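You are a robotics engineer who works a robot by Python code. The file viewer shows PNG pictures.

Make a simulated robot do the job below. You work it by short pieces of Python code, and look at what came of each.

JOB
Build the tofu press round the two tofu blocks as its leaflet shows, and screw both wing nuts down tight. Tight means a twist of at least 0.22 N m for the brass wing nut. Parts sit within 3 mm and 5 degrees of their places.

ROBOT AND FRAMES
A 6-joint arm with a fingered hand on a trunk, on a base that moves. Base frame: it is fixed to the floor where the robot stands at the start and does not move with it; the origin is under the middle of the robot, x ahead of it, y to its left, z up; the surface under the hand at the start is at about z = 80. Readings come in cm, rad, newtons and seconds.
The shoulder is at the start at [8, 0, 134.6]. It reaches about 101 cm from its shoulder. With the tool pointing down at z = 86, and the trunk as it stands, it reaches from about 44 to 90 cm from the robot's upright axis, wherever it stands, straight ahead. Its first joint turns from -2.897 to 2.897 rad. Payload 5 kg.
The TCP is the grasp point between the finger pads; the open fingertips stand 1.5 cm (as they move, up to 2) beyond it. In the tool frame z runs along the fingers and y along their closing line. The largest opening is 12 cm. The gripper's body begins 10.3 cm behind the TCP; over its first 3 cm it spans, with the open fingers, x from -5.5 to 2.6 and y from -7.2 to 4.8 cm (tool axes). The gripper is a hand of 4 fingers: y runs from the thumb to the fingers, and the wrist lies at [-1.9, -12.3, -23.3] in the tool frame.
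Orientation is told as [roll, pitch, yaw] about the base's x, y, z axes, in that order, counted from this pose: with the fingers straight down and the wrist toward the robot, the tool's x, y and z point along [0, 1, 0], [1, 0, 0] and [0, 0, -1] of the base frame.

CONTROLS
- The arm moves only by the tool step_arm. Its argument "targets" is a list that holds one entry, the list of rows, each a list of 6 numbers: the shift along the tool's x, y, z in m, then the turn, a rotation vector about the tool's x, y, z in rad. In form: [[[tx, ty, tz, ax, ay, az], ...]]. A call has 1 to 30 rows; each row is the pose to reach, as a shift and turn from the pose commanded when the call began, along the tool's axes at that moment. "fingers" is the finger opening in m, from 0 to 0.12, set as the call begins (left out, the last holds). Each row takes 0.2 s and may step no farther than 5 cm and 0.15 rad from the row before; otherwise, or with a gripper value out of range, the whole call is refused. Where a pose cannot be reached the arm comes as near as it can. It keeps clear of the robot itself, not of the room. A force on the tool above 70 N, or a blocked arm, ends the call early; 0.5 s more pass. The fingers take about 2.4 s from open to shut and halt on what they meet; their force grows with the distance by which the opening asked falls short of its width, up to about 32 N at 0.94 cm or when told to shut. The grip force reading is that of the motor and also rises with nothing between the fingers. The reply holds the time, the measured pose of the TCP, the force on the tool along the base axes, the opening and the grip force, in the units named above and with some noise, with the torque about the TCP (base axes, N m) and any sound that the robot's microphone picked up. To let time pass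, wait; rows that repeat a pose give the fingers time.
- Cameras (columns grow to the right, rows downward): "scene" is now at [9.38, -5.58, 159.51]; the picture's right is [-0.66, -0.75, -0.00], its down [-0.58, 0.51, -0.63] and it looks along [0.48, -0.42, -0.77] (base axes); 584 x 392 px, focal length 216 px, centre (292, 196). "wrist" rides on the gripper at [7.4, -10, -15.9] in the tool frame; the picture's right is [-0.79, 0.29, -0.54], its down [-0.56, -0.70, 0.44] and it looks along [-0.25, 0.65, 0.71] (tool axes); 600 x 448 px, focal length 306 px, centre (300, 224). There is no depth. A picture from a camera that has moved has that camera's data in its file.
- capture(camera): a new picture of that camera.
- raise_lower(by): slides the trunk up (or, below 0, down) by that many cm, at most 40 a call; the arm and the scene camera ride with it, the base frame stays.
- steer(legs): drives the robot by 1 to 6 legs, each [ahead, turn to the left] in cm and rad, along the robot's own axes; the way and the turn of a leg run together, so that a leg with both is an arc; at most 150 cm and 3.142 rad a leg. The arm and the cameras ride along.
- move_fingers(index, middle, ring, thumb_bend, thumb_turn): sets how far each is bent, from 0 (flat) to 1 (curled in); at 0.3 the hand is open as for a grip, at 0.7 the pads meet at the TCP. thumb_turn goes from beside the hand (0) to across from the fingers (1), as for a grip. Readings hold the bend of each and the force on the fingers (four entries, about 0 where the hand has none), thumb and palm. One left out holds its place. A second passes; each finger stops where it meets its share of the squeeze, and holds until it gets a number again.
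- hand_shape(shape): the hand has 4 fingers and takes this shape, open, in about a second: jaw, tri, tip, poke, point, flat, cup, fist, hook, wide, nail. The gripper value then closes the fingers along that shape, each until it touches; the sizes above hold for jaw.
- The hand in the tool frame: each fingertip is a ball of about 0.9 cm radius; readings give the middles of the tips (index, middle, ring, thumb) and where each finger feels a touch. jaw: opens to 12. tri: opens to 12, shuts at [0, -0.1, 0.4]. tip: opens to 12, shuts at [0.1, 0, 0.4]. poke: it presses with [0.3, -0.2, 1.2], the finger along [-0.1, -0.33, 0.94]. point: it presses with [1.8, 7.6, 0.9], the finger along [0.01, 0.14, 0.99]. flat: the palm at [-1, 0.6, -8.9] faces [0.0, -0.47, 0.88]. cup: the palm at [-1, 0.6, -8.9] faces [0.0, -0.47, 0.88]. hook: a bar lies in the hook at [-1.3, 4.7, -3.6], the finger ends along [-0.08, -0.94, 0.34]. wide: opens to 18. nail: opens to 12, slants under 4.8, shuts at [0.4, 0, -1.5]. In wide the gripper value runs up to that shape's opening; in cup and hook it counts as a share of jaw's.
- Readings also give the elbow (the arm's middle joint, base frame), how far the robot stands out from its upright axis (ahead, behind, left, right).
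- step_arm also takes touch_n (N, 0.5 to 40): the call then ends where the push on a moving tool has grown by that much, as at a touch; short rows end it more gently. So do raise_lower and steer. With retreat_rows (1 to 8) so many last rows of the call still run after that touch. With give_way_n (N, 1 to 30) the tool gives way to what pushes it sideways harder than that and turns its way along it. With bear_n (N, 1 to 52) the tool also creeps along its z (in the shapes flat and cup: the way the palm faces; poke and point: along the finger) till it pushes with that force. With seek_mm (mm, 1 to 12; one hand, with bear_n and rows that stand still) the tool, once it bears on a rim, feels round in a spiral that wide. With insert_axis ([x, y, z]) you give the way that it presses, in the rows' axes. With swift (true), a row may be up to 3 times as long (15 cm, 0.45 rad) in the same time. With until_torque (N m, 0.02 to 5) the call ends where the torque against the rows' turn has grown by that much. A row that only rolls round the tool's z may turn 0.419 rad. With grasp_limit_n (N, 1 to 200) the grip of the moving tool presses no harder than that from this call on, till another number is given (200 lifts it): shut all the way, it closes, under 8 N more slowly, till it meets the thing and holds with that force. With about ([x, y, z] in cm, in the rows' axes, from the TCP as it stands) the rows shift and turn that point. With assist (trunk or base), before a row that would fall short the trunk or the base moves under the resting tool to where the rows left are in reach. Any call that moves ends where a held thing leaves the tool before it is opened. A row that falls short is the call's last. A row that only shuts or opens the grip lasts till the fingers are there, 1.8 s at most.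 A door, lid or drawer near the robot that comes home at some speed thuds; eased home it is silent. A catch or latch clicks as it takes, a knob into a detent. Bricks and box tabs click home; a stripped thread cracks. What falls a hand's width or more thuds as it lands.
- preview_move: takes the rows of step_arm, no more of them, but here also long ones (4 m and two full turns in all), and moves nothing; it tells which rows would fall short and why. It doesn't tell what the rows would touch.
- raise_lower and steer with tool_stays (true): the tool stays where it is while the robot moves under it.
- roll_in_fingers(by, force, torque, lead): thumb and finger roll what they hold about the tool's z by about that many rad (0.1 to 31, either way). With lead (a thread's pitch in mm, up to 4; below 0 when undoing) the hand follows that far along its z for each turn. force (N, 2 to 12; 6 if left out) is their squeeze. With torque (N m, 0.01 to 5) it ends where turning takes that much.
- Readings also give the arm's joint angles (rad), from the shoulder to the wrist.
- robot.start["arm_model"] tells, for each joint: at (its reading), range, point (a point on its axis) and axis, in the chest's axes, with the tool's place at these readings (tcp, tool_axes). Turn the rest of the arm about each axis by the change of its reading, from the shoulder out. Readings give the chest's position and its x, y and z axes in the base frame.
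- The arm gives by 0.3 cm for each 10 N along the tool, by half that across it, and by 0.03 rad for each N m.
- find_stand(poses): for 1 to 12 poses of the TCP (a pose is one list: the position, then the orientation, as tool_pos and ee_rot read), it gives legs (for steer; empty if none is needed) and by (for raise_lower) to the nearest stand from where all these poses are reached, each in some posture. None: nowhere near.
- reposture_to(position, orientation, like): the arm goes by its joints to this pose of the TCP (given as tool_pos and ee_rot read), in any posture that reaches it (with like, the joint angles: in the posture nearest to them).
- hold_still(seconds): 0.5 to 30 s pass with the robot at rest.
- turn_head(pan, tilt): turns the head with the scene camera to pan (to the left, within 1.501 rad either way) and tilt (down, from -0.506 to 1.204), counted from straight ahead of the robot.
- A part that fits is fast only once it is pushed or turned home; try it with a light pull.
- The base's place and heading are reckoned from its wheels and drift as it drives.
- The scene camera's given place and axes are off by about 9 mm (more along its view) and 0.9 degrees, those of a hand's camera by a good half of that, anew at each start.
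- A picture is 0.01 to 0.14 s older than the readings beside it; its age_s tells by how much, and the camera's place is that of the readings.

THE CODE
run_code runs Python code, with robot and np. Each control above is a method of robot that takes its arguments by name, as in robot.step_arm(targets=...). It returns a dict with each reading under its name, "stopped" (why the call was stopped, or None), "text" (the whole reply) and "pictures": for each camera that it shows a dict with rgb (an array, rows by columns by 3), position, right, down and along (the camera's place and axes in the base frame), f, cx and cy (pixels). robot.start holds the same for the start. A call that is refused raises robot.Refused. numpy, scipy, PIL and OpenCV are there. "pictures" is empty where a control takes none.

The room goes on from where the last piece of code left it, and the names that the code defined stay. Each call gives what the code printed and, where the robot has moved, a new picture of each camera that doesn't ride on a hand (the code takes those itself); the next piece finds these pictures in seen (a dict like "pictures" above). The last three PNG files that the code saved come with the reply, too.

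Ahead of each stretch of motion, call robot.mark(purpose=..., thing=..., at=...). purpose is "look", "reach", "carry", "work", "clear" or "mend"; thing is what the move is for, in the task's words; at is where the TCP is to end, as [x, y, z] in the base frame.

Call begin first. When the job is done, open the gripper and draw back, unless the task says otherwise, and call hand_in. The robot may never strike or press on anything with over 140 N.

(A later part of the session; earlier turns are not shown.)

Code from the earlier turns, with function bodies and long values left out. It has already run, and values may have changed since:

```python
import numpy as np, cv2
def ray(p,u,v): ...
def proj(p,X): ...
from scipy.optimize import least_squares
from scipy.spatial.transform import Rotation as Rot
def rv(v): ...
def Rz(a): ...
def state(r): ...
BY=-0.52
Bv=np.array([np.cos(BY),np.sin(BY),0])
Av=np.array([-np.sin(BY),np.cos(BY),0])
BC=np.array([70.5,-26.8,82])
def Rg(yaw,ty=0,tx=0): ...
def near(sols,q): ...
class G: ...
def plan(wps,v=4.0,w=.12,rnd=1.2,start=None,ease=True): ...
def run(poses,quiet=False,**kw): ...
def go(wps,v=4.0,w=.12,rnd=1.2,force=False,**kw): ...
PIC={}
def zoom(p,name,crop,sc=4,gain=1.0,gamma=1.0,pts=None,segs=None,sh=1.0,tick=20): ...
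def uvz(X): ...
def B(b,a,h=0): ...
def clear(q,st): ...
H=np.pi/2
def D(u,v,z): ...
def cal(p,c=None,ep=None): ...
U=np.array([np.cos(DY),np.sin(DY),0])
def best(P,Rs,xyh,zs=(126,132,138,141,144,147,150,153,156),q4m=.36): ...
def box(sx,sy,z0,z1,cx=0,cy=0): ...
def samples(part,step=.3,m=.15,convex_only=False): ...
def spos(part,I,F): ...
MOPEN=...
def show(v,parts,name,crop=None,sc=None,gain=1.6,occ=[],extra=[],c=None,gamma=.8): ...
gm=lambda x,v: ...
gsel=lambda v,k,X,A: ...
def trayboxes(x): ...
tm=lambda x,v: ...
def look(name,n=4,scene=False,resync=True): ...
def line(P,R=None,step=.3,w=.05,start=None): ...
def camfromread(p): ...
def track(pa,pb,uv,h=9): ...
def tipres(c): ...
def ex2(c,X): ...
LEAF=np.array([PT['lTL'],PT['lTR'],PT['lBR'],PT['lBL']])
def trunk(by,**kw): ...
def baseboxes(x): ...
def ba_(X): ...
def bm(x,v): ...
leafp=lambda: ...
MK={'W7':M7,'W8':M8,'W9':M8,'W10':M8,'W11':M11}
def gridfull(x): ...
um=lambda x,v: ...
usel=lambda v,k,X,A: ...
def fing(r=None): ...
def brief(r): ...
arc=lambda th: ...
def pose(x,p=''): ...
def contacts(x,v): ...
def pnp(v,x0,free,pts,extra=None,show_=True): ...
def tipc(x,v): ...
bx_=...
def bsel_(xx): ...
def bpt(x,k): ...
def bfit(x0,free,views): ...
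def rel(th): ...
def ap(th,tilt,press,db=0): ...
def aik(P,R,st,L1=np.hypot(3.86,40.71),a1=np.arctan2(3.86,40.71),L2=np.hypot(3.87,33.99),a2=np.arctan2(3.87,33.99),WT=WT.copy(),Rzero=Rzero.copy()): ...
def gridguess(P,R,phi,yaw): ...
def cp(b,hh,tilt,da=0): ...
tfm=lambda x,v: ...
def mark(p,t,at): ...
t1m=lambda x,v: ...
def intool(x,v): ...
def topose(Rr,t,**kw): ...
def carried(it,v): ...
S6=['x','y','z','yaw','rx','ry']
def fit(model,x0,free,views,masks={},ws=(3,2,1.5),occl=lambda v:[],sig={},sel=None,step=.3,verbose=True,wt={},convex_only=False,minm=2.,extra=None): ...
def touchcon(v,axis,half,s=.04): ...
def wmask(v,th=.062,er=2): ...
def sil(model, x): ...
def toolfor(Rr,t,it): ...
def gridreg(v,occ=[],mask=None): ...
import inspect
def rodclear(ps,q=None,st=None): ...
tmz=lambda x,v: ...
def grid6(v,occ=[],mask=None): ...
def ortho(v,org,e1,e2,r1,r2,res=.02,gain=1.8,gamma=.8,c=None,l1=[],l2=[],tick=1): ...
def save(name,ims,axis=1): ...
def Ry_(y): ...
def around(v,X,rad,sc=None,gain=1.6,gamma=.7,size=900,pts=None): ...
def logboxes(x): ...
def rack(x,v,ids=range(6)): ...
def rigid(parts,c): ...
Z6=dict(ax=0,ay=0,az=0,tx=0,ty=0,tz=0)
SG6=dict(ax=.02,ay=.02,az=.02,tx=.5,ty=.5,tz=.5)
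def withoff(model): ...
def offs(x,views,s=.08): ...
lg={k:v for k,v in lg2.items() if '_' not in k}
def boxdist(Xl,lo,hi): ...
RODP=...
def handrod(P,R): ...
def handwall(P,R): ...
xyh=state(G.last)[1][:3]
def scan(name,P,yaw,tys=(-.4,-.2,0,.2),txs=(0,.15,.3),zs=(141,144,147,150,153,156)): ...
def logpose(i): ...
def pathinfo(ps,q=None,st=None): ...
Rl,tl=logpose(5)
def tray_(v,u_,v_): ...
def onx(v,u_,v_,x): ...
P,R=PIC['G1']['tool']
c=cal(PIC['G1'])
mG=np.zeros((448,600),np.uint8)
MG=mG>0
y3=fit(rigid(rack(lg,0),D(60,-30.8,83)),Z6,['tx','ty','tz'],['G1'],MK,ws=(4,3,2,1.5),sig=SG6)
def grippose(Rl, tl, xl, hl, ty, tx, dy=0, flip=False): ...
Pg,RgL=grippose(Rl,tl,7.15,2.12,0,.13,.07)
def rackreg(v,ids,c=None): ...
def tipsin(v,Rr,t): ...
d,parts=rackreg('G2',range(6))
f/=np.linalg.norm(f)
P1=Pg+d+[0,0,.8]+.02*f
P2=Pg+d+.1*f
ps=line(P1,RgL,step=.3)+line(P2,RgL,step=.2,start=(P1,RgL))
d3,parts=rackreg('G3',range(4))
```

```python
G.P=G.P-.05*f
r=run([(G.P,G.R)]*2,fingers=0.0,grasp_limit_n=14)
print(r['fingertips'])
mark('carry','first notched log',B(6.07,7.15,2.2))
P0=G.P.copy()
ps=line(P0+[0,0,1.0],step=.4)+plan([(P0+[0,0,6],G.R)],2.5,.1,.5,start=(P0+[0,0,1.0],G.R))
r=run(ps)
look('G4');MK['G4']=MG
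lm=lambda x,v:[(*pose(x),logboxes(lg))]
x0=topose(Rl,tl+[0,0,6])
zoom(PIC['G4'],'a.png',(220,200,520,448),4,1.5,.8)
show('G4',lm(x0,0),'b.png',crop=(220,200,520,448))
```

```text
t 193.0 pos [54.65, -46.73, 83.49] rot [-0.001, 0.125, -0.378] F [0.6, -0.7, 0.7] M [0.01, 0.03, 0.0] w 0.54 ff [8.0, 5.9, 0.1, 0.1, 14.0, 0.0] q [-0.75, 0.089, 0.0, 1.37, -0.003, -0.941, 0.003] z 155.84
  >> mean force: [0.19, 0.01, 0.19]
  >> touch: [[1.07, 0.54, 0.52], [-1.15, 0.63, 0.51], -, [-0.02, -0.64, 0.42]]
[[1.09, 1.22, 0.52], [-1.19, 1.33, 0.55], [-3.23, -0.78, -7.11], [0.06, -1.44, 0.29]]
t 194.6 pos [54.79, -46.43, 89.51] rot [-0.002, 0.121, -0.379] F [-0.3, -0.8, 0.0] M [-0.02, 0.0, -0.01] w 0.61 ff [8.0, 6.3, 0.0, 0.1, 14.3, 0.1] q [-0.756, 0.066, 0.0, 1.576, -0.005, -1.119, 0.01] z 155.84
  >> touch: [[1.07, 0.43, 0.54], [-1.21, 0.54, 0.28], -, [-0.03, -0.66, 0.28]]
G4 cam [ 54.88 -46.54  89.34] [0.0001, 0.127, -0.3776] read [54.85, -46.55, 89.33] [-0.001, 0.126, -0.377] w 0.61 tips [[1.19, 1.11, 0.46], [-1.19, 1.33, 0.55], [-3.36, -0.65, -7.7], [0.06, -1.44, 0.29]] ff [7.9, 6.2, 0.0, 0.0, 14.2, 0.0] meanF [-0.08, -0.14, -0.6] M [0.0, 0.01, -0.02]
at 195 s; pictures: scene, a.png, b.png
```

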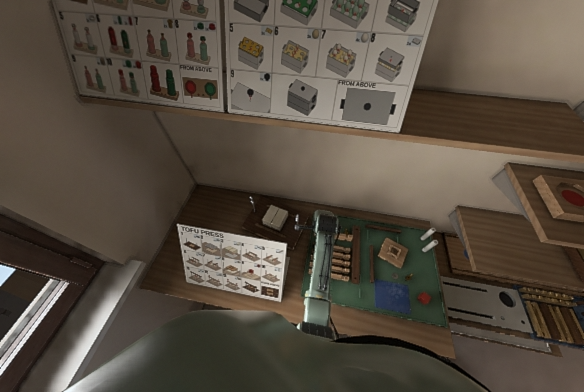

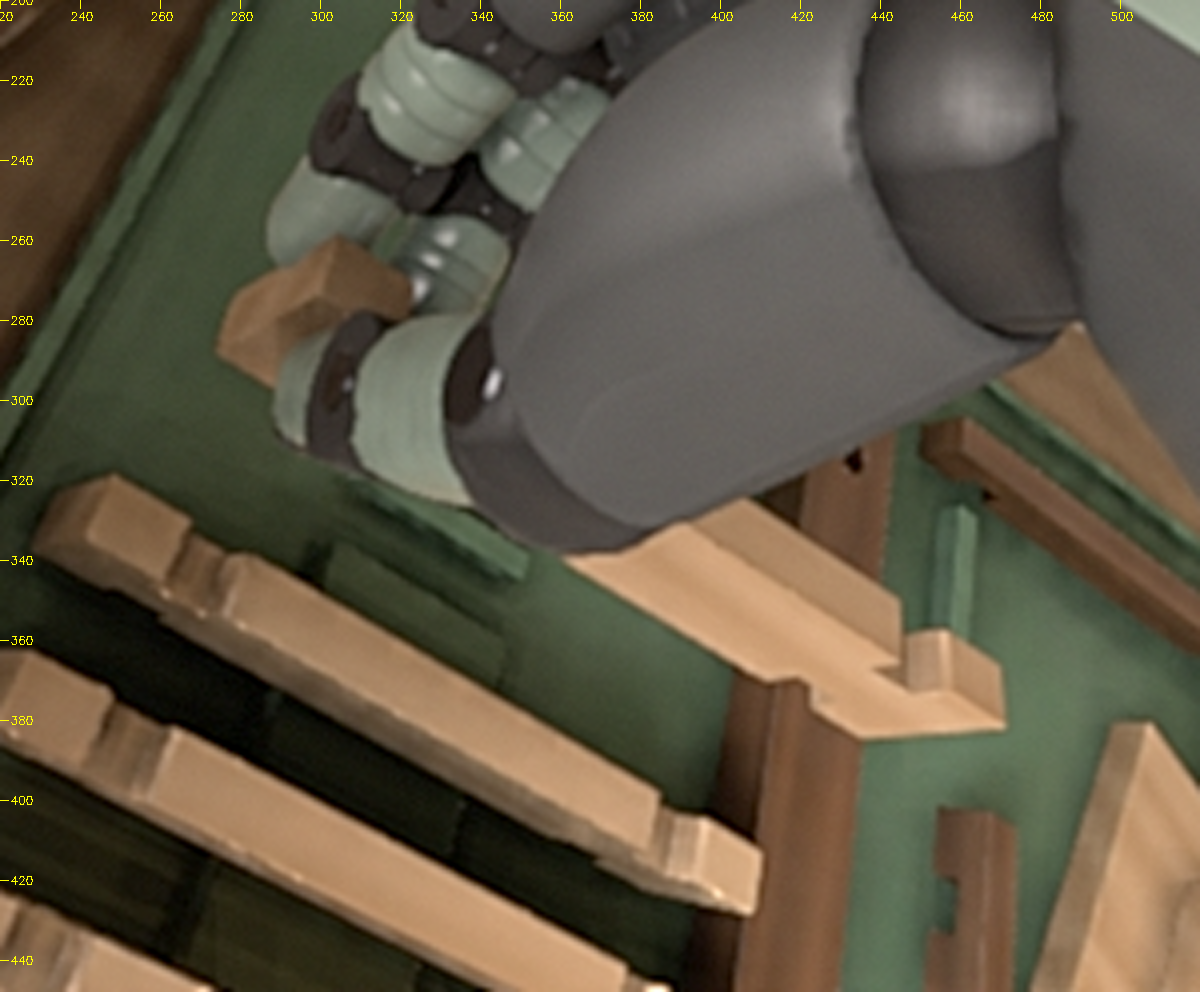

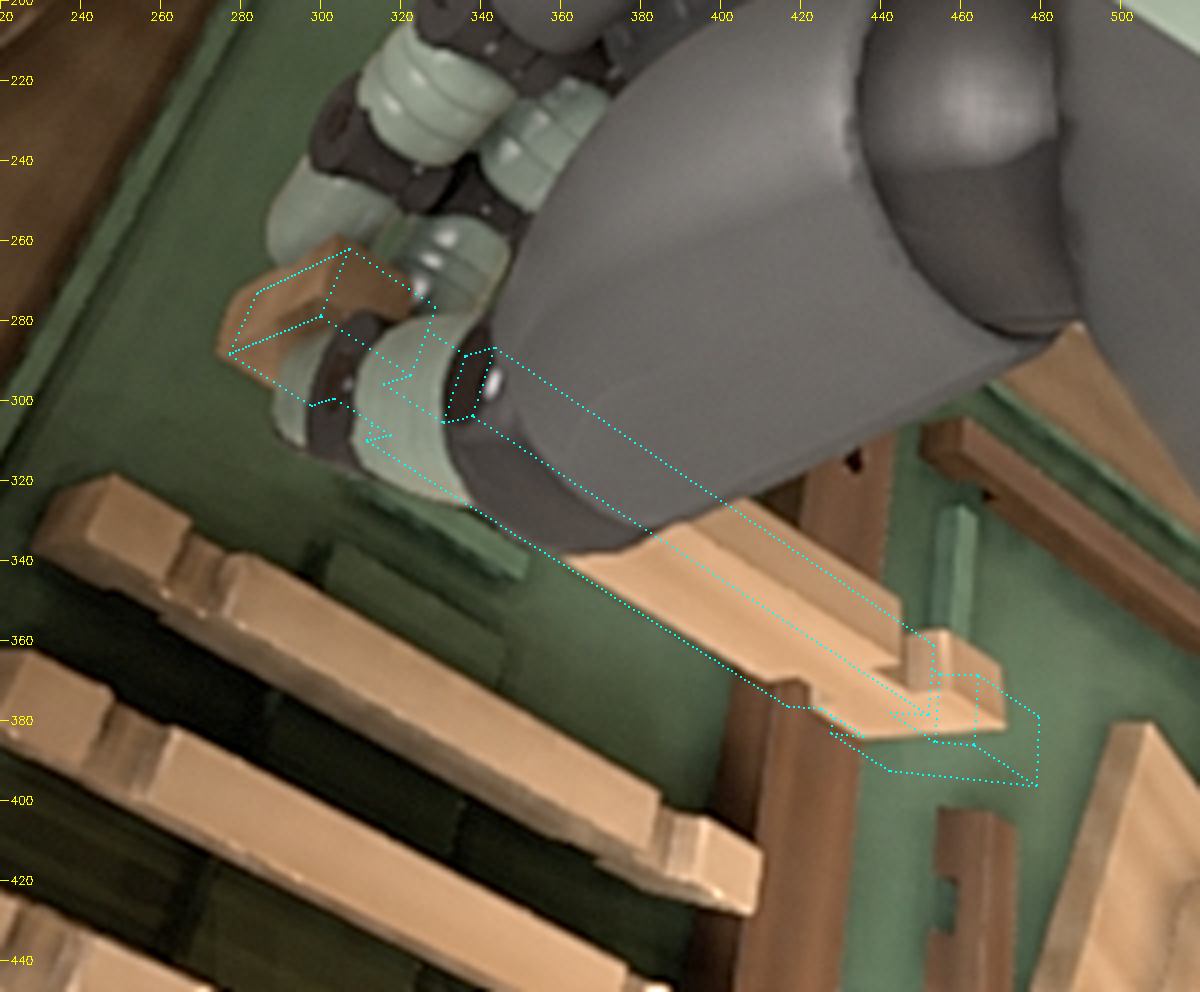

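```python
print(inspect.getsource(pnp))
lg.update(L=17.0,w=1.22,h=3.18,nd=.8,nw=1.3,p=6.075)
def pnp2(v,x0,obs,sig=dict(x=1,y=1,z=1,yaw=.3,rx=.3,ry=.3),extra=None):
    c=cal(PIC[v]);ks=list(sig);A=np.array([o[0] for o in obs],float);uv=np.array([o[1] for o in obs],float)
    def res(z):
        y=dict(x0);y.update(zip(ks,z));Rr,t=pose(y)
        return np.r_[(proj(c,A@Rr.T+t)-uv).ravel(),[(y[k]-x0.get(k,0))/sig[k] for k in ks],extra(y) if extra else []]
    r=least_squares(res,[x0.get(k,0) for k in ks]);y=dict(x0);y.update(zip(ks,r.x));print('pnp res',np.round(r.fun[:2*len(obs)],1));return y
obs=[((-8.5,.6,0),(435.5,385.5)),((-8.5,.6,3.2),(471.5,382.5)),((-8.5,-.6,3.2),(470,366)),((-6.72,-.6,3.2),(456.5,357)),((-5.43,-.6,3.2),(445,349.5)),((-5.43,.6,3.2),(445,366.5)),((-5.43,.6,0),(411.5,371)),((8.5,-.6,3.2),(304.5,259)),((8.5,.6,0),(274,286.5)),((8.5,-.6,0),(279,272.5)),((8.5,.6,3.2),(298.5,275))]
x=pnp2('G4',x0,obs);print(x,x0)
def handmask(v,poly):
    m=np.zeros((448,600),np.uint8);cv2.fillPoly(m,[np.array(poly)],1);return m>0
MT=handmask(0,[(286,300),(290,287),(303,280),(314,276),(335,277),(343,265),(355,235),(400,120),(600,120),(600,400),(489,284),(483,290),(440,310),(385,335),(362,341),(345,335),(335,329),(310,322),(289,312)])
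MK['G4']=MT
SL=dict(x=.5,y=.5,z=.5,yaw=.1,rx=.1,ry=.1)
x=fit(lm,x,S6,['G4'],MK,ws=(2,1.5,1.2),sig=SL,step=.15)
print(tipsin('G4',*pose(x)))
P,R=PIC['G4']['tool'];print([((P+R@np.array(t))-pose(x)[1])@pose(x)[0] for t in PIC['G4']['r']['touch'] if t])
show('G4',lm(x,0),'b.png',crop=(250,230,500,410))
```

```text
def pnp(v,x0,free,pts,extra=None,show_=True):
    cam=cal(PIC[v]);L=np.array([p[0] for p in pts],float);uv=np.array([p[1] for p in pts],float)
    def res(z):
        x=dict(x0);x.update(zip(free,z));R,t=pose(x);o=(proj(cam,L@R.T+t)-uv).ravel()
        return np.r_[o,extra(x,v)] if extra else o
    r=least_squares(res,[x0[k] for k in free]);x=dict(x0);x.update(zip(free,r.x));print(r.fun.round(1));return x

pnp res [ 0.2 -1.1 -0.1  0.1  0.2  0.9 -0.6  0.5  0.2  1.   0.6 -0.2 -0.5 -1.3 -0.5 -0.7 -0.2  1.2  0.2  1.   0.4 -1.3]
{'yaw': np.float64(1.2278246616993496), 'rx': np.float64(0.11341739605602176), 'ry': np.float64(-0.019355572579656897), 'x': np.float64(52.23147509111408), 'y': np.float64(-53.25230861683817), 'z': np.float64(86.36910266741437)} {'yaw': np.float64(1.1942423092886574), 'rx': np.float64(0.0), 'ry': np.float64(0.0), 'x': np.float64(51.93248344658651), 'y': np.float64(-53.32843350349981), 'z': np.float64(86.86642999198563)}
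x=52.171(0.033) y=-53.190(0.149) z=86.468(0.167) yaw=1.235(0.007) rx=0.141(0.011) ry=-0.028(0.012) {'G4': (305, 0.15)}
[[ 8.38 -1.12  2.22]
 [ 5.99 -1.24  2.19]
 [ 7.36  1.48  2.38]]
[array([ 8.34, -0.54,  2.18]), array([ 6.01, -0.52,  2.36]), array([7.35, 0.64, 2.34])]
at 195 s; pictures: b.png
```

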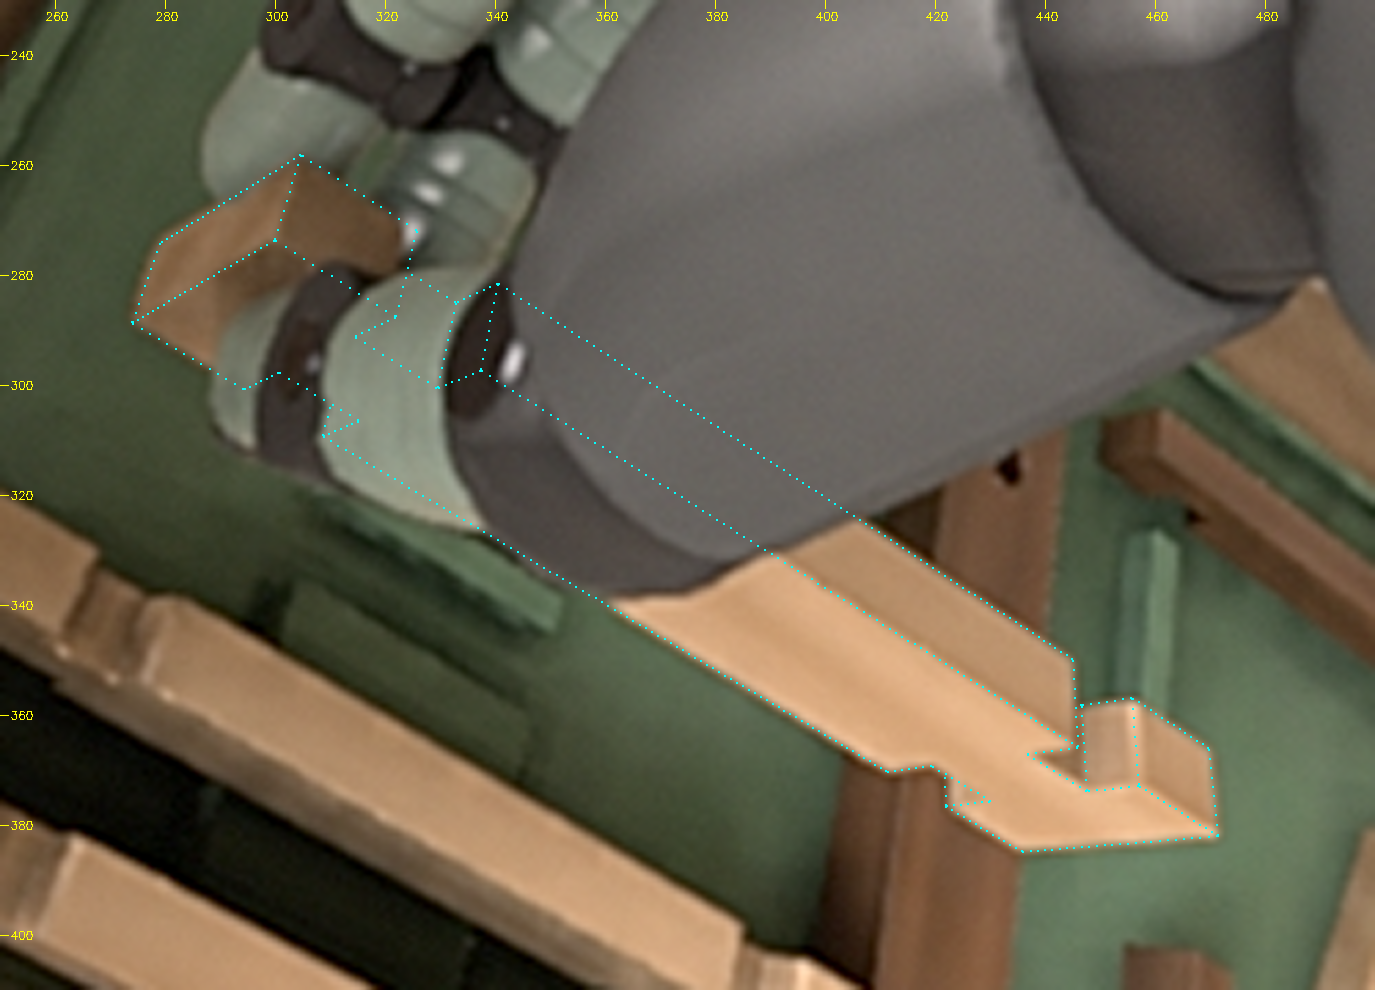

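```python
def tcon(v,s=.05):
    P,R=PIC[v]['tool'];ts=PIC[v]['r']['touch'];m=P+R@((np.array(ts[0])+np.array(ts[1]))/4+np.array(ts[3])/2) if ts[1] else P+R@((np.array(ts[0])+np.array(ts[3]))/2)
    return lambda x:np.array([((m-pose(x)[1])@pose(x)[0])[1]/s])
x=fit(lm,x,S6,['G4'],MK,ws=(1.5,1.2),sig=SL,step=.15,extra=tcon('G4'))
IL=intool(x,'G4');print(IL)
RT,tT=Rz(BY+H),B(6.06,0,-.4)
Pp,Rp=toolfor(RT,tT,IL);print(ba_(Pp),Rot.from_matrix(Rg(BY).T@Rp).as_rotvec())
def partpts(parts): return np.vstack([spos(pt,*samples(pt,.5,.02)[:2]) for pt in parts])
def heldrod(ps,it,boxes):
    X=partpts([(np.eye(3),np.zeros(3),boxes)]);m=99
    for P,R in ps: m=min(m,np.linalg.norm(((X@it[0].T+it[1])@R.T+P)[:,None]-RODP[None],axis=2).min()-.4)
    return round(m,1)
wps=[(G.P+[0,0,5]+1.5*U,G.R),(B(4.5,-16,16.5),Rg(-.55,0,.05)),(B(5.5,-2,16.5),Rp),(Pp+[0,0,11]+.1*Bv,Rp),(Pp+[0,0,5.8]+.15*Bv,Rp)]
ps=plan(wps,3.5,.09,1.0);ok=pathinfo(ps);print(heldrod(ps,IL,logboxes(lg)))
q=near(aik(*ps[-1],state(G.last)[1]),np.array([-1.37,.57,0,.8,-.6,-1.2,.9]))
pathinfo(line(Pp,Rp,start=ps[-1]),q=q)
for z in (150,153,156): print(z,best(Pp,[Rp],xyh,[z],.2))
```

```text
x=52.163(0.024) y=-53.132(0.055) z=86.533(0.061) yaw=1.237(0.003) rx=0.140(0.011) ry=-0.032(0.006) {'G4': (301, 0.16)}
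(array([[ 1.  , -0.04, -0.03],
       [-0.04, -1.  ,  0.01],
       [-0.03, -0.01, -1.  ]]), array([-7.13,  0.26,  2.79]))
[6.07 7.2  2.2 ] [-0.01 -0.03  0.04]
rows 15 max dq 0.16 clear leaflet/wall [5.1 1.7] min q4 0.69 |q6| 0.96-1.30 qend [-1.3   0.65  0.    0.69 -0.6  -0.96  1.08]
  hand-rod 1.2 hand-wall 2.3 tips-rod 2.3
3.4
no IK at row 12 [ 76.92 -26.25  87.01]
no IK at row 13 [ 76.92 -26.24  86.72]
no IK at row 14 [ 76.91 -26.24  86.43]
no IK at row 15 [ 76.91 -26.23  86.14]
no IK at row 16 [ 76.9  -26.23  85.85]
no IK at row 17 [ 76.89 -26.22  85.56]
no IK at row 18 [ 76.89 -26.22  85.27]
no IK at row 19 [ 76.88 -26.22  84.98]
rows 20 max dq 0.06 clear leaflet/wall [5.8 1.7] min q4 0.34 |q6| 0.78-0.95 qend [-1.3   0.77  0.    0.34 -0.72 -0.78  1.27]
  hand-rod 0.9 hand-wall 2.3 tips-rod 3.6
150 (0.4, 150, 0, array([-1.3 ,  0.64,  0.  ,  0.7 , -0.6 , -0.97,  1.07]))
153 (1.8, 153, 0, array([-1.3 ,  0.72,  0.  ,  0.44, -0.69, -0.83,  1.21]))
156 (-99, None, None, None)
at 195 s; pictures: none, as the robot has not moved
```

```python
wps=[(G.P+[0,0,5]+1.5*U,G.R),(B(4.5,-16,16.5),Rg(-.55,0,.05)),(B(5.5,-2,16.5),Rp),(Pp+[0,0,12.5]+.1*Bv-.3*Av,Rp),(Pp+[0,0,9.6]+.15*Bv,Rp)]
ps=plan(wps,3.5,.09,1.0);assert pathinfo(ps);print(heldrod(ps,IL,logboxes(lg)))
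run(ps)
trunk(-3.8)
look('G5');MK['G5']=MT
x0=carried(IL,'G5')
x=fit(lm,x0,S6,['G5'],MK,ws=(3,2,1.5,1.2),sig=dict(x=.15,y=.15,z=.15,yaw=.03,rx=.03,ry=.03),step=.15,extra=tcon('G5'))
print(intool(x,'G5'),ba_(pose(x)[1]))
tofus=[(Rz(BY),B(0,a_,1.05),[box(9.35,4.55,0,3.8)]) for a_ in(2.35,-2.42)]
show('G5',lm(x,0)+bm(bx_,0)+tofus,'a.png',crop=(120,150,520,448),gain=2)
```

```text
rows 14 max dq 0.14 clear leaflet/wall [5.1 1.7] min q4 0.89 |q6| 1.09-1.30 qend [-1.3   0.6   0.    0.89 -0.55 -1.09  0.98]
  hand-rod 2.1 hand-wall 2.3 tips-rod 2.3
3.4
t 198.2 pos [77.06, -26.36, 94.72] rot [-0.029, -0.016, -0.652] F [0.2, 1.2, -0.3] M [0.02, -0.03, 0.02] w 0.59 ff [7.8, 6.0, 0.0, 0.0, 13.8, 0.0] q [-1.3, 0.599, 0.0, 0.89, -0.559, -1.089, 0.981] z 155.84
  >> touch: [[1.21, 0.48, 0.51], [-1.11, 0.7, 0.42], -, [0.08, -0.71, 0.38]]
trunk [3.98, -22.88, 152.21] [76.88, -26.44, 90.87] None
G5 cam [ 77.01 -26.36  90.85] [-0.0288, -0.0159, -0.6498] read [76.89, -26.45, 90.84] [-0.028, -0.02, -0.649] w 0.59 tips [[1.19, 1.11, 0.46], [-1.11, 1.28, 0.49], [-3.29, -0.49, -7.73], [0.06, -1.44, 0.29]] ff [7.8, 6.0, 0.0, 0.0, 13.9, 0.0] meanF [-0.56, 0.31, -0.83] M [-0.02, -0.01, 0.0]
x=72.866(0.022) y=-32.125(0.053) z=88.264(0.051) yaw=0.955(0.003) rx=-0.008(0.010) ry=-0.006(0.006) {'G5': (310, 0.18)}
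(array([[ 1.  , -0.03, -0.03],
       [-0.03, -1.  ,  0.01],
       [-0.03, -0.01, -1.  ]]), array([-7.02,  0.14,  2.79])) [6.16 0.06 5.48]
at 200 s; pictures: scene, a.png
```

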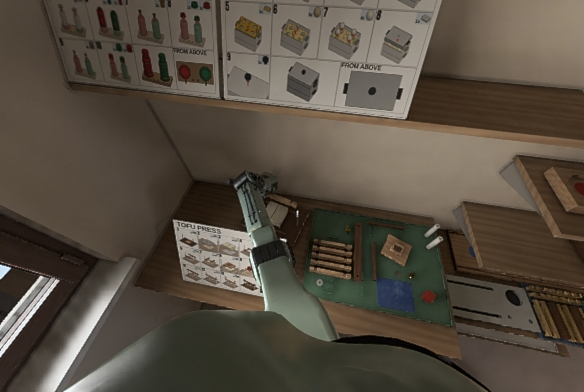

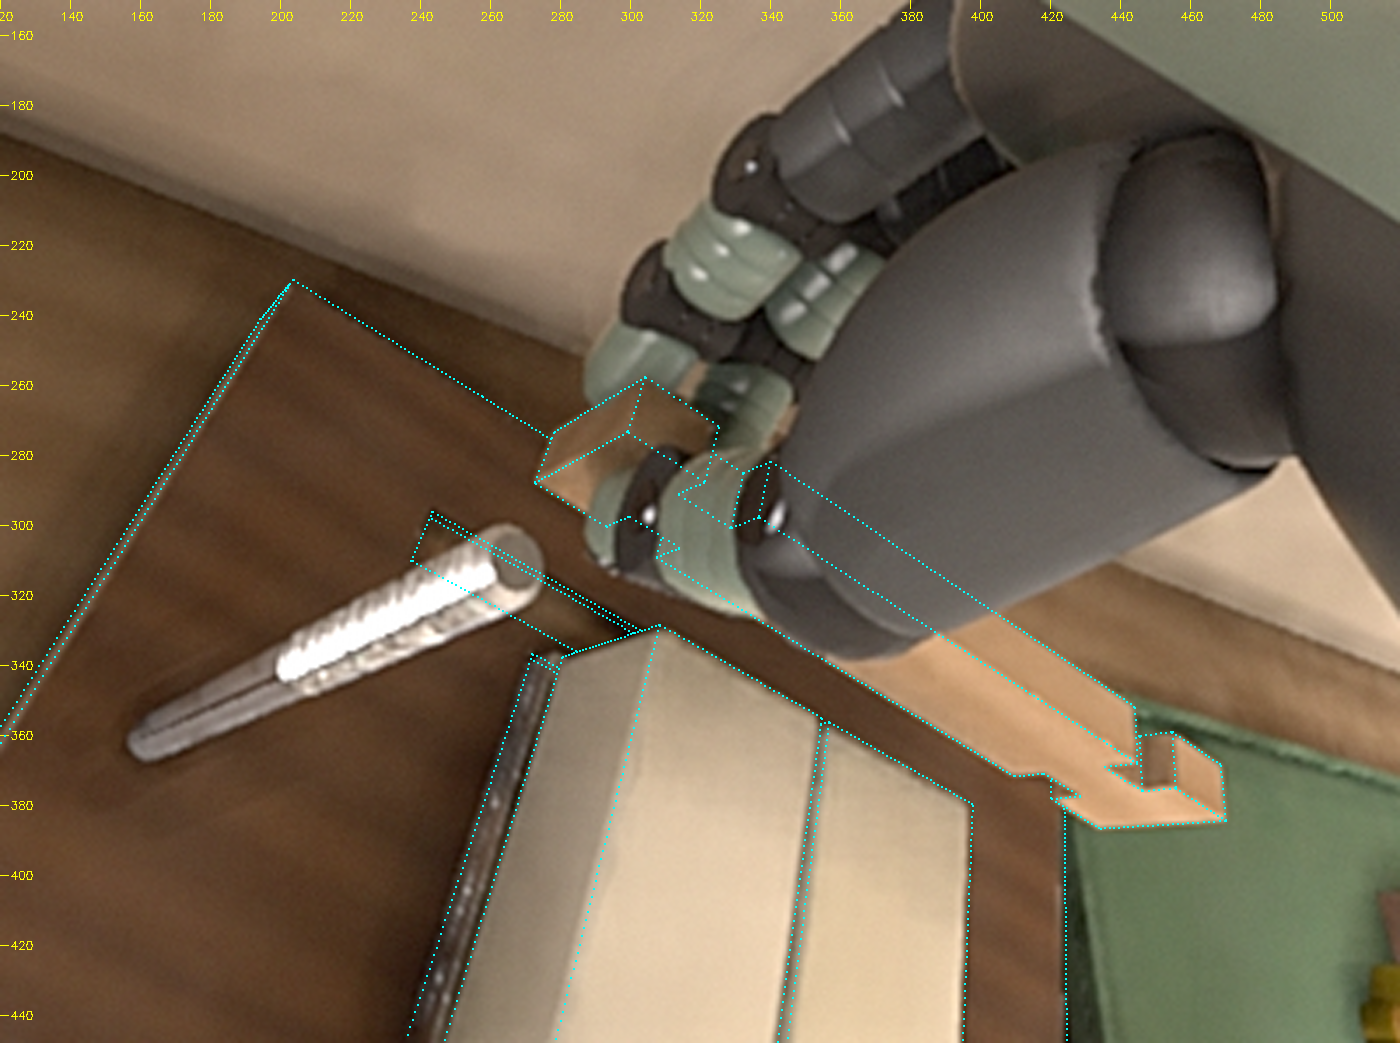

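```python
xb=fit(bm,bx_,['x','y','yaw'],['G5'],{'G5':MT|MG},ws=(2,1.5,1.2),occl=lambda v:tofus+lm(x,0));print(ba_(pose(xb)[1]),xb['yaw']-BY)
IL5=intool(x,'G5');IL=(Rot.from_matrix([IL[0],IL5[0]]).mean([1,2]).as_matrix(),(IL[1]+2*IL5[1])/3)
def logat(b,a,h,roll=0,pitch=0,yaw=BY+H,piv=(0,0,0)):
    R0_=Rz(yaw);Rr=R0_@rv([roll,0,0])@rv([0,pitch,0]);piv=np.array(piv,float)
    return Rr,B(b,a,h)+R0_@piv-Rr@piv
# log y points to the front; negative roll lowers the front edge; negative pitch lowers the far (-x) end
Rr,t=logat(6.06+.13,.12,.6,-.12,-.012,piv=(8.5,.6,0));print(ba_(t+np.array([[8.5,.6,0],[8.5,-.6,0],[-8.5,.6,0],[0,.6,3.2]])@Rr.T))
Pp,Rp=toolfor(Rr,t,IL)
ps=line(Pp,Rp,step=.7,w=.03);assert pathinfo(ps)
r=run(ps,touch_n=2.5)
look('G6');MK['G6']=MT
x0=carried(IL,'G6')
x=fit(lm,x0,S6,['G6'],MK,ws=(2,1.5,1.2),sig=dict(x=.05,y=.05,z=.05,yaw=.005,rx=.02,ry=.005),step=.15,extra=tcon('G6'),occl=lambda v:tofus)
xb=fit(bm,bx_,['x','y','yaw'],['G6'],{'G6':MT|MG},ws=(2,1.5,1.2),occl=lambda v:tofus+lm(x,0));print(ba_(pose(xb)[1]),xb['yaw']-BY)
print(ba_(pose(x)[1]+np.array([[8.5,.6,0],[-8.5,.6,0]])@pose(x)[0].T))
show('G6',lm(x,0)+bm(xb,0)+tofus,'a.png',crop=(120,150,520,448),gain=2)
zoom(PIC['G6'],'b.png',(240,240,350,340),10,2.4,.7)
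```

```text
x=67.737(0.043) y=-28.554(0.036) yaw=-0.608(0.004) {'G5': (170, 0.23)}
[-0.09  0.05  0.  ] 0.0005333905423475782
[[ 5.59  8.62  0.6 ]
 [ 6.78  8.62  0.74]
 [ 5.61 -8.38  0.4 ]
 [ 5.22  0.08  3.68]]
rows 7 max dq 0.04 clear leaflet/wall [-0.1  1.8] min q4 0.71 |q6| 0.89-1.06 qend [-1.33  0.59  0.    0.71 -0.76 -0.89  1.22]
  hand-rod 1.0 hand-wall 2.4 tips-rod 3.4
Traceback (most recent call last):
  File "code114", line 9, in <module>
    ps=line(Pp,Rp,step=.7,w=.03);assert pathinfo(ps)
                                        ~~~~~~~~^^^^
AssertionError
at 200 s; pictures: none, as the robot has not moved
```

```python
q,st=state(G.last)
for roll in(-.12,-.08,0,.08,.12):
    Rr,t=logat(6.06,0,-.4,roll,0);P_,R_=toolfor(Rr,t,IL)
    o=[]
    for z in(150,151,152.2,153,154,155):
        s=[*st[:3],z];qq=near(aik(P_,R_,s),q);o.append(None if qq is None else (z,np.round(clear(qq,s),1).tolist(),round(qq[3],2)))
    print(roll,round(handwall(P_,R_),1),o)
print(LEAF)
```

```text
-0.12 3.2 [(150, [-1.9, 2.8], np.float64(0.78)), (151, [-1.3, 2.8], np.float64(0.72)), (152.2, [-0.4, 2.8], np.float64(0.63)), (153, [0.2, 2.8], np.float64(0.56)), (154, [1.1, 2.8], np.float64(0.44)), None]
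-0.08 3.0 [(150, [-1.2, 2.5], np.float64(0.76)), (151, [-0.5, 2.5], np.float64(0.7)), (152.2, [0.4, 2.5], np.float64(0.61)), (153, [1.1, 2.5], np.float64(0.54)), (154, [2.2, 2.5], np.float64(0.41)), None]
0 2.4 [(150, [0.4, 1.8], np.float64(0.71)), (151, [1.3, 1.8], np.float64(0.64)), (152.2, [2.3, 1.8], np.float64(0.54)), (153, [3.2, 1.8], np.float64(0.45)), None, None]
0.08 1.1 [(150, [2.2, 1.1], np.float64(0.62)), (151, [3.2, 1.1], np.float64(0.54)), (152.2, [4.8, 1.1], np.float64(0.4)), None, None, None]
0.12 0.4 [(150, [3.4, 0.8], np.float64(0.56)), (151, [4.5, 0.8], np.float64(0.46)), None, None, None, None]
[[ 59.85   8.19 106.55]
 [ 44.77 -31.14 106.55]
 [ 30.79 -25.61  80.25]
 [ 45.99  13.67  80.25]]
at 200 s; pictures: none, as the robot has not moved
```

```python
Rr,t=logat(6.06-.1,.1,.55,.08,-.012,piv=(8.5,-.6,0));print(ba_(t+np.array([[8.5,.6,0],[8.5,-.6,0],[-8.5,-.6,0],[0,.6,3.2]])@Rr.T))
Pp,Rp=toolfor(Rr,t,IL)
ps=line(Pp,Rp,step=.7,w=.03);assert pathinfo(ps)
r=run(ps,touch_n=2.5)
look('G6');MK['G6']=MT
x0=carried(IL,'G6')
x=fit(lm,x0,S6,['G6'],MK,ws=(2,1.5,1.2),sig=dict(x=.05,y=.05,z=.05,yaw=.005,rx=.02,ry=.005),step=.15,extra=tcon('G6'),occl=lambda v:tofus)
xb=fit(bm,bx_,['x','y','yaw'],['G6'],{'G6':MT|MG},ws=(2,1.5,1.2),occl=lambda v:tofus+lm(x,0));print(ba_(pose(xb)[1]),xb['yaw']-BY)
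print(ba_(pose(x)[1]+np.array([[8.5,-.6,0],[-8.5,-.6,0]])@pose(x)[0].T))
show('G6',lm(x,0)+bm(xb,0)+tofus,'a.png',crop=(120,150,520,448),gain=2)
zoom(PIC['G6'],'b.png',(240,240,350,340),10,2.4,.7)
```

```text
[[ 5.36  8.6   0.65]
 [ 6.56  8.6   0.55]
 [ 6.54 -8.4   0.35]
 [ 5.61  0.06  3.73]]
rows 8 max dq 0.06 clear leaflet/wall [3.5 1.2] min q4 0.55 |q6| 0.92-1.07 qend [-1.27  0.72  0.    0.55 -0.53 -0.92  1.04]
  hand-rod 0.9 hand-wall 1.2 tips-rod 3.8
t 202.2 pos [77.06, -26.42, 85.94] rot [-0.017, 0.07, -0.65] F [-0.3, 0.0, -1.2] M [-0.03, -0.01, -0.02] w 0.59 ff [7.8, 6.0, 0.0, 0.1, 13.8, 0.0] q [-1.274, 0.716, 0.0, 0.545, -0.531, -0.918, 1.047] z 152.21
  >> touch: [[1.21, 0.48, 0.4], [-1.05, 0.57, 0.4], -, [0.06, -0.68, 0.4]]
G6 cam [ 76.95 -26.47  85.9 ] [-0.0179, 0.0706, -0.6503] read [77.08, -26.42, 85.95] [-0.019, 0.068, -0.651] w 0.59 tips [[1.19, 1.11, 0.46], [-1.11, 1.28, 0.49], [-3.29, -0.49, -7.73], [0.06, -1.44, 0.29]] ff [7.8, 6.1, 0.1, 0.0, 13.7, 0.1] meanF [0.2, -0.54, -0.32] M [0.02, 0.0, 0.01]
x=72.654(0.030) y=-32.094(0.035) z=83.220(0.034) yaw=0.956(0.003) rx=0.071(0.012) ry=-0.018(0.004) {'G6': (205, 0.19)}
x=67.678(0.045) y=-28.682(0.034) yaw=-0.609(0.003) {'G6': (138, 0.21)}
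[-0.07 -0.08  0.  ] -0.00023515508533522578
[[ 6.63  8.46  0.55]
 [ 6.5  -8.54  0.24]]
at 203 s; pictures: scene, a.png, b.png
```

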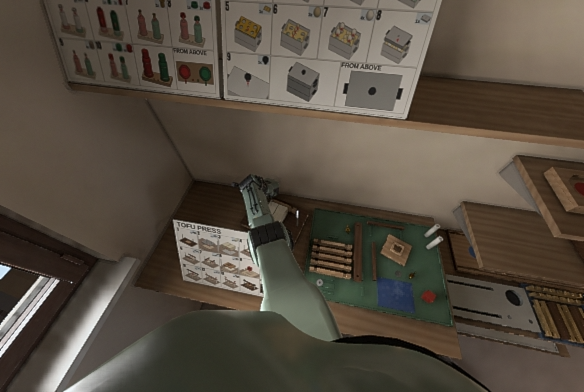

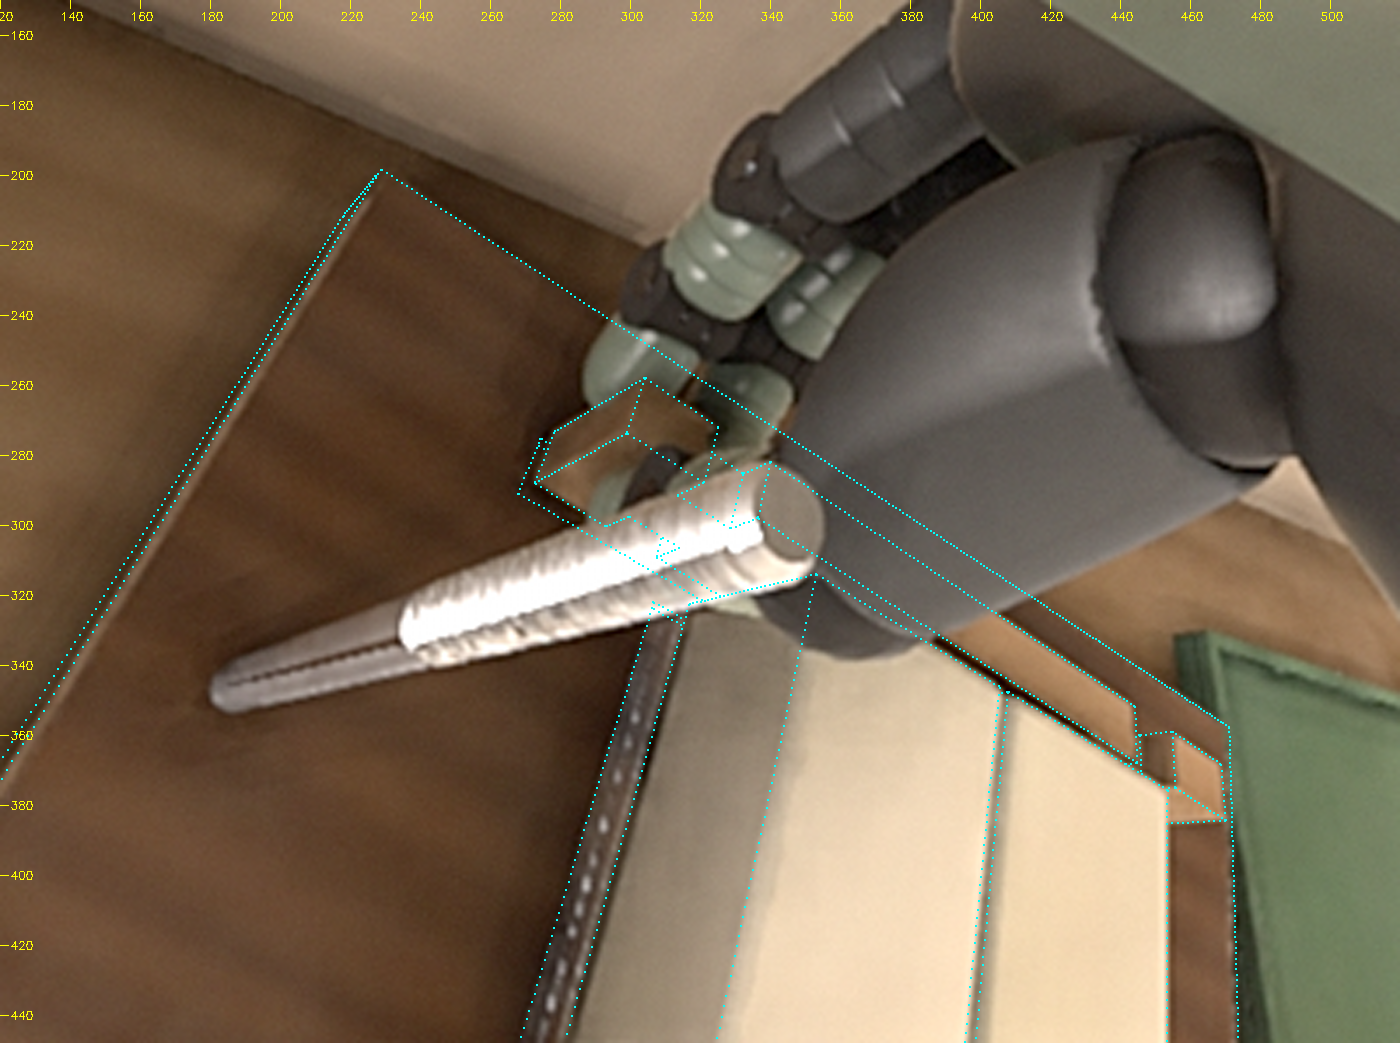

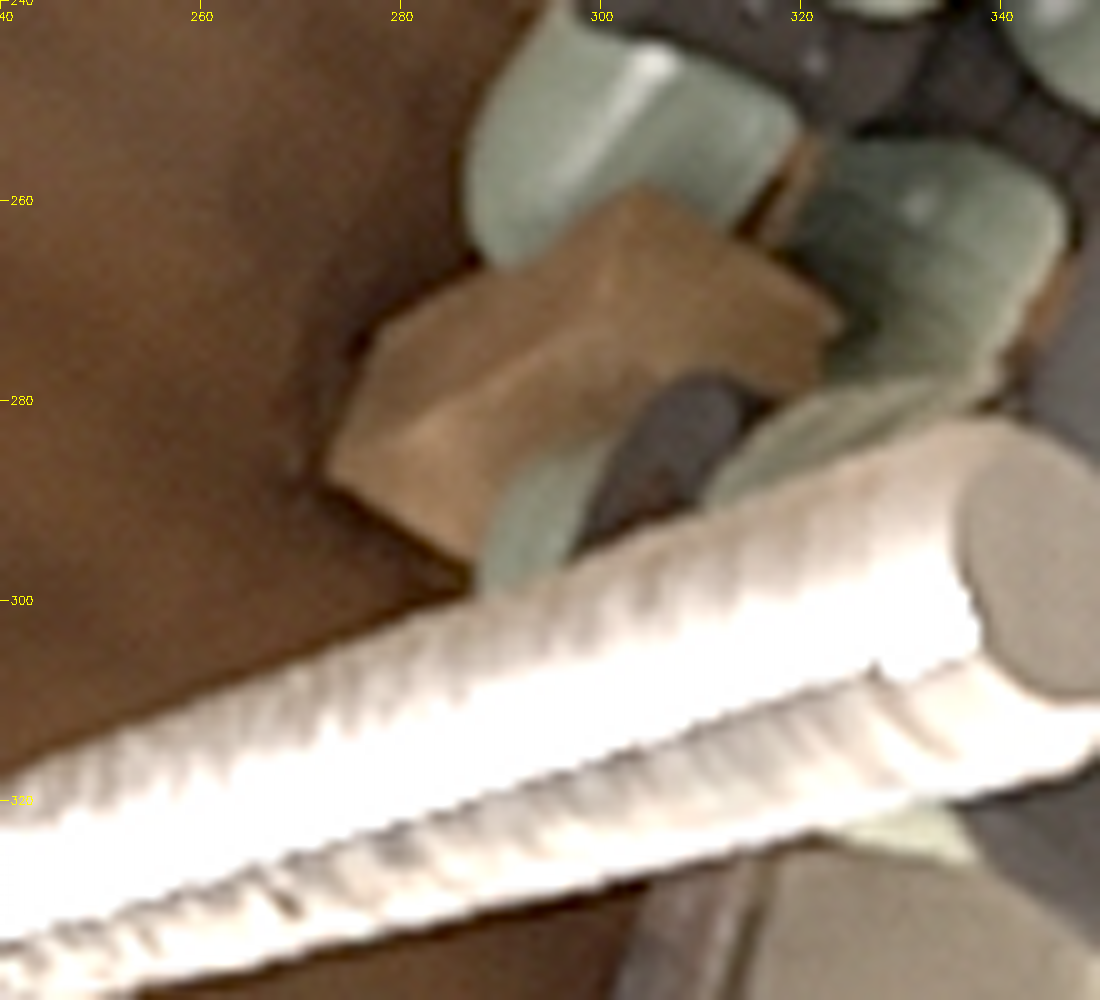

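```python
IL6=intool(x,'G6');print(IL6,IL)
IL=(Rot.from_matrix([IL[0],IL6[0]]).mean().as_matrix(),(IL[1]+IL6[1])/2)
off=pose(xb)[1]-BC;off[2]=0
Rr,t=logat(6.06-.09,.08,.25,.08,-.012,piv=(8.5,-.6,0));Pp,Rp=toolfor(Rr,t+off,IL)
ps=line(Pp,Rp,step=.15)+line(Pp-[0,0,.65],Rp,step=.08,start=(Pp,Rp))
r=run(ps,touch_n=2.0)
def logcheck(v,occ,mask=MT,it=None,base=True,name='a.png',crop=(240,230,490,410),gain=2.2):
    MK[v]=mask;x0=carried(it or IL,v)
    x=fit(lm,x0,S6,[v],MK,ws=(2,1.5,1.2),sig=dict(x=.05,y=.05,z=.05,yaw=.005,rx=.02,ry=.008),step=.15,occl=lambda v:occ)
    xb=fit(bm,bx_,['x','y','yaw'],[v],{v:mask|MG},ws=(2,1.5,1.2),occl=lambda v:occ+lm(x,0),sig=dict(x=.15,y=.15,yaw=.005));off=pose(xb)[1]-BC;off[2]=0
    print('base off',ba_(BC+off),round(xb['yaw']-BY,4))
    Rr,t=pose(x);print('bottom centre line ends (b,a,h)',ba_(t-off+np.array([[8.5,0,0],[-8.5,0,0]])@Rr.T).tolist() if 0 else np.round(ba_(t-off+np.array([[8.5,0,0],[-8.5,0,0]])@Rr.T),2).tolist(),'roll %.3f'%x['rx'])
    show(v,lm(x,0)+bm(xb,0)+occ,name,crop=crop,gain=gain);return x,off
look('G7',resync=False)
x,off=logcheck('G7',tofus)
zoom(PIC['G7'],'b.png',(240,240,350,340),10,2.6,.7)
```

```text
(array([[ 1.  , -0.04, -0.03],
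       [-0.04, -1.  ,  0.  ],
       [-0.03,  0.  , -1.  ]]), array([-7.03,  0.17,  2.8 ])) (array([[ 1.  , -0.04, -0.03],
       [-0.04, -1.  ,  0.01],
       [-0.03, -0.01, -1.  ]]), array([-7.06,  0.18,  2.79]))
t 204.7 pos [76.9, -26.16, 85.41] rot [-0.025, 0.074, -0.644] F [-0.7, -0.4, 1.3] M [0.02, 0.02, -0.01] w 0.59 ff [7.9, 6.0, 0.0, 0.1, 14.2, 0.0] q [-1.276, 0.742, 0.0, 0.483, -0.541, -0.894, 1.059] z 152.04
  >> touch: [[1.27, 0.58, 0.49], [-1.11, 0.59, 0.43], -, [0.14, -0.77, 0.34]]
  >> stopped in row 8: the force on the tool changed by as much as was asked; the commanded pose now lies on the row's line, as far along as the tool got
G7 cam [ 77.08 -26.31  85.38] [-0.0256, 0.0745, -0.6427] read [76.91, -26.19, 85.45] [-0.025, 0.074, -0.644] w 0.59 tips [[1.19, 1.11, 0.46], [-1.09, 1.16, 0.41], [-3.29, -0.49, -7.73], [0.06, -1.44, 0.29]] ff [8.0, 6.4, 0.1, 0.0, 13.9, 0.0] meanF [0.25, -0.13, 0.54] M [0.02, -0.01, 0.0]
x=72.821(0.030) y=-31.996(0.037) z=82.762(0.038) yaw=0.963(0.003) rx=0.084(0.014) ry=-0.008(0.005) {'G7': (191, 0.34)}
x=67.852(0.039) y=-28.664(0.029) yaw=-0.609(0.003) {'G7': (151, 0.29)}
base off [0.07 0.03 0.  ] -0.0003
bottom centre line ends (b,a,h) [[5.98, 8.61, 0.05], [5.99, -8.39, -0.08]] roll 0.084
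at 205 s; pictures: scene, a.png, b.png
```

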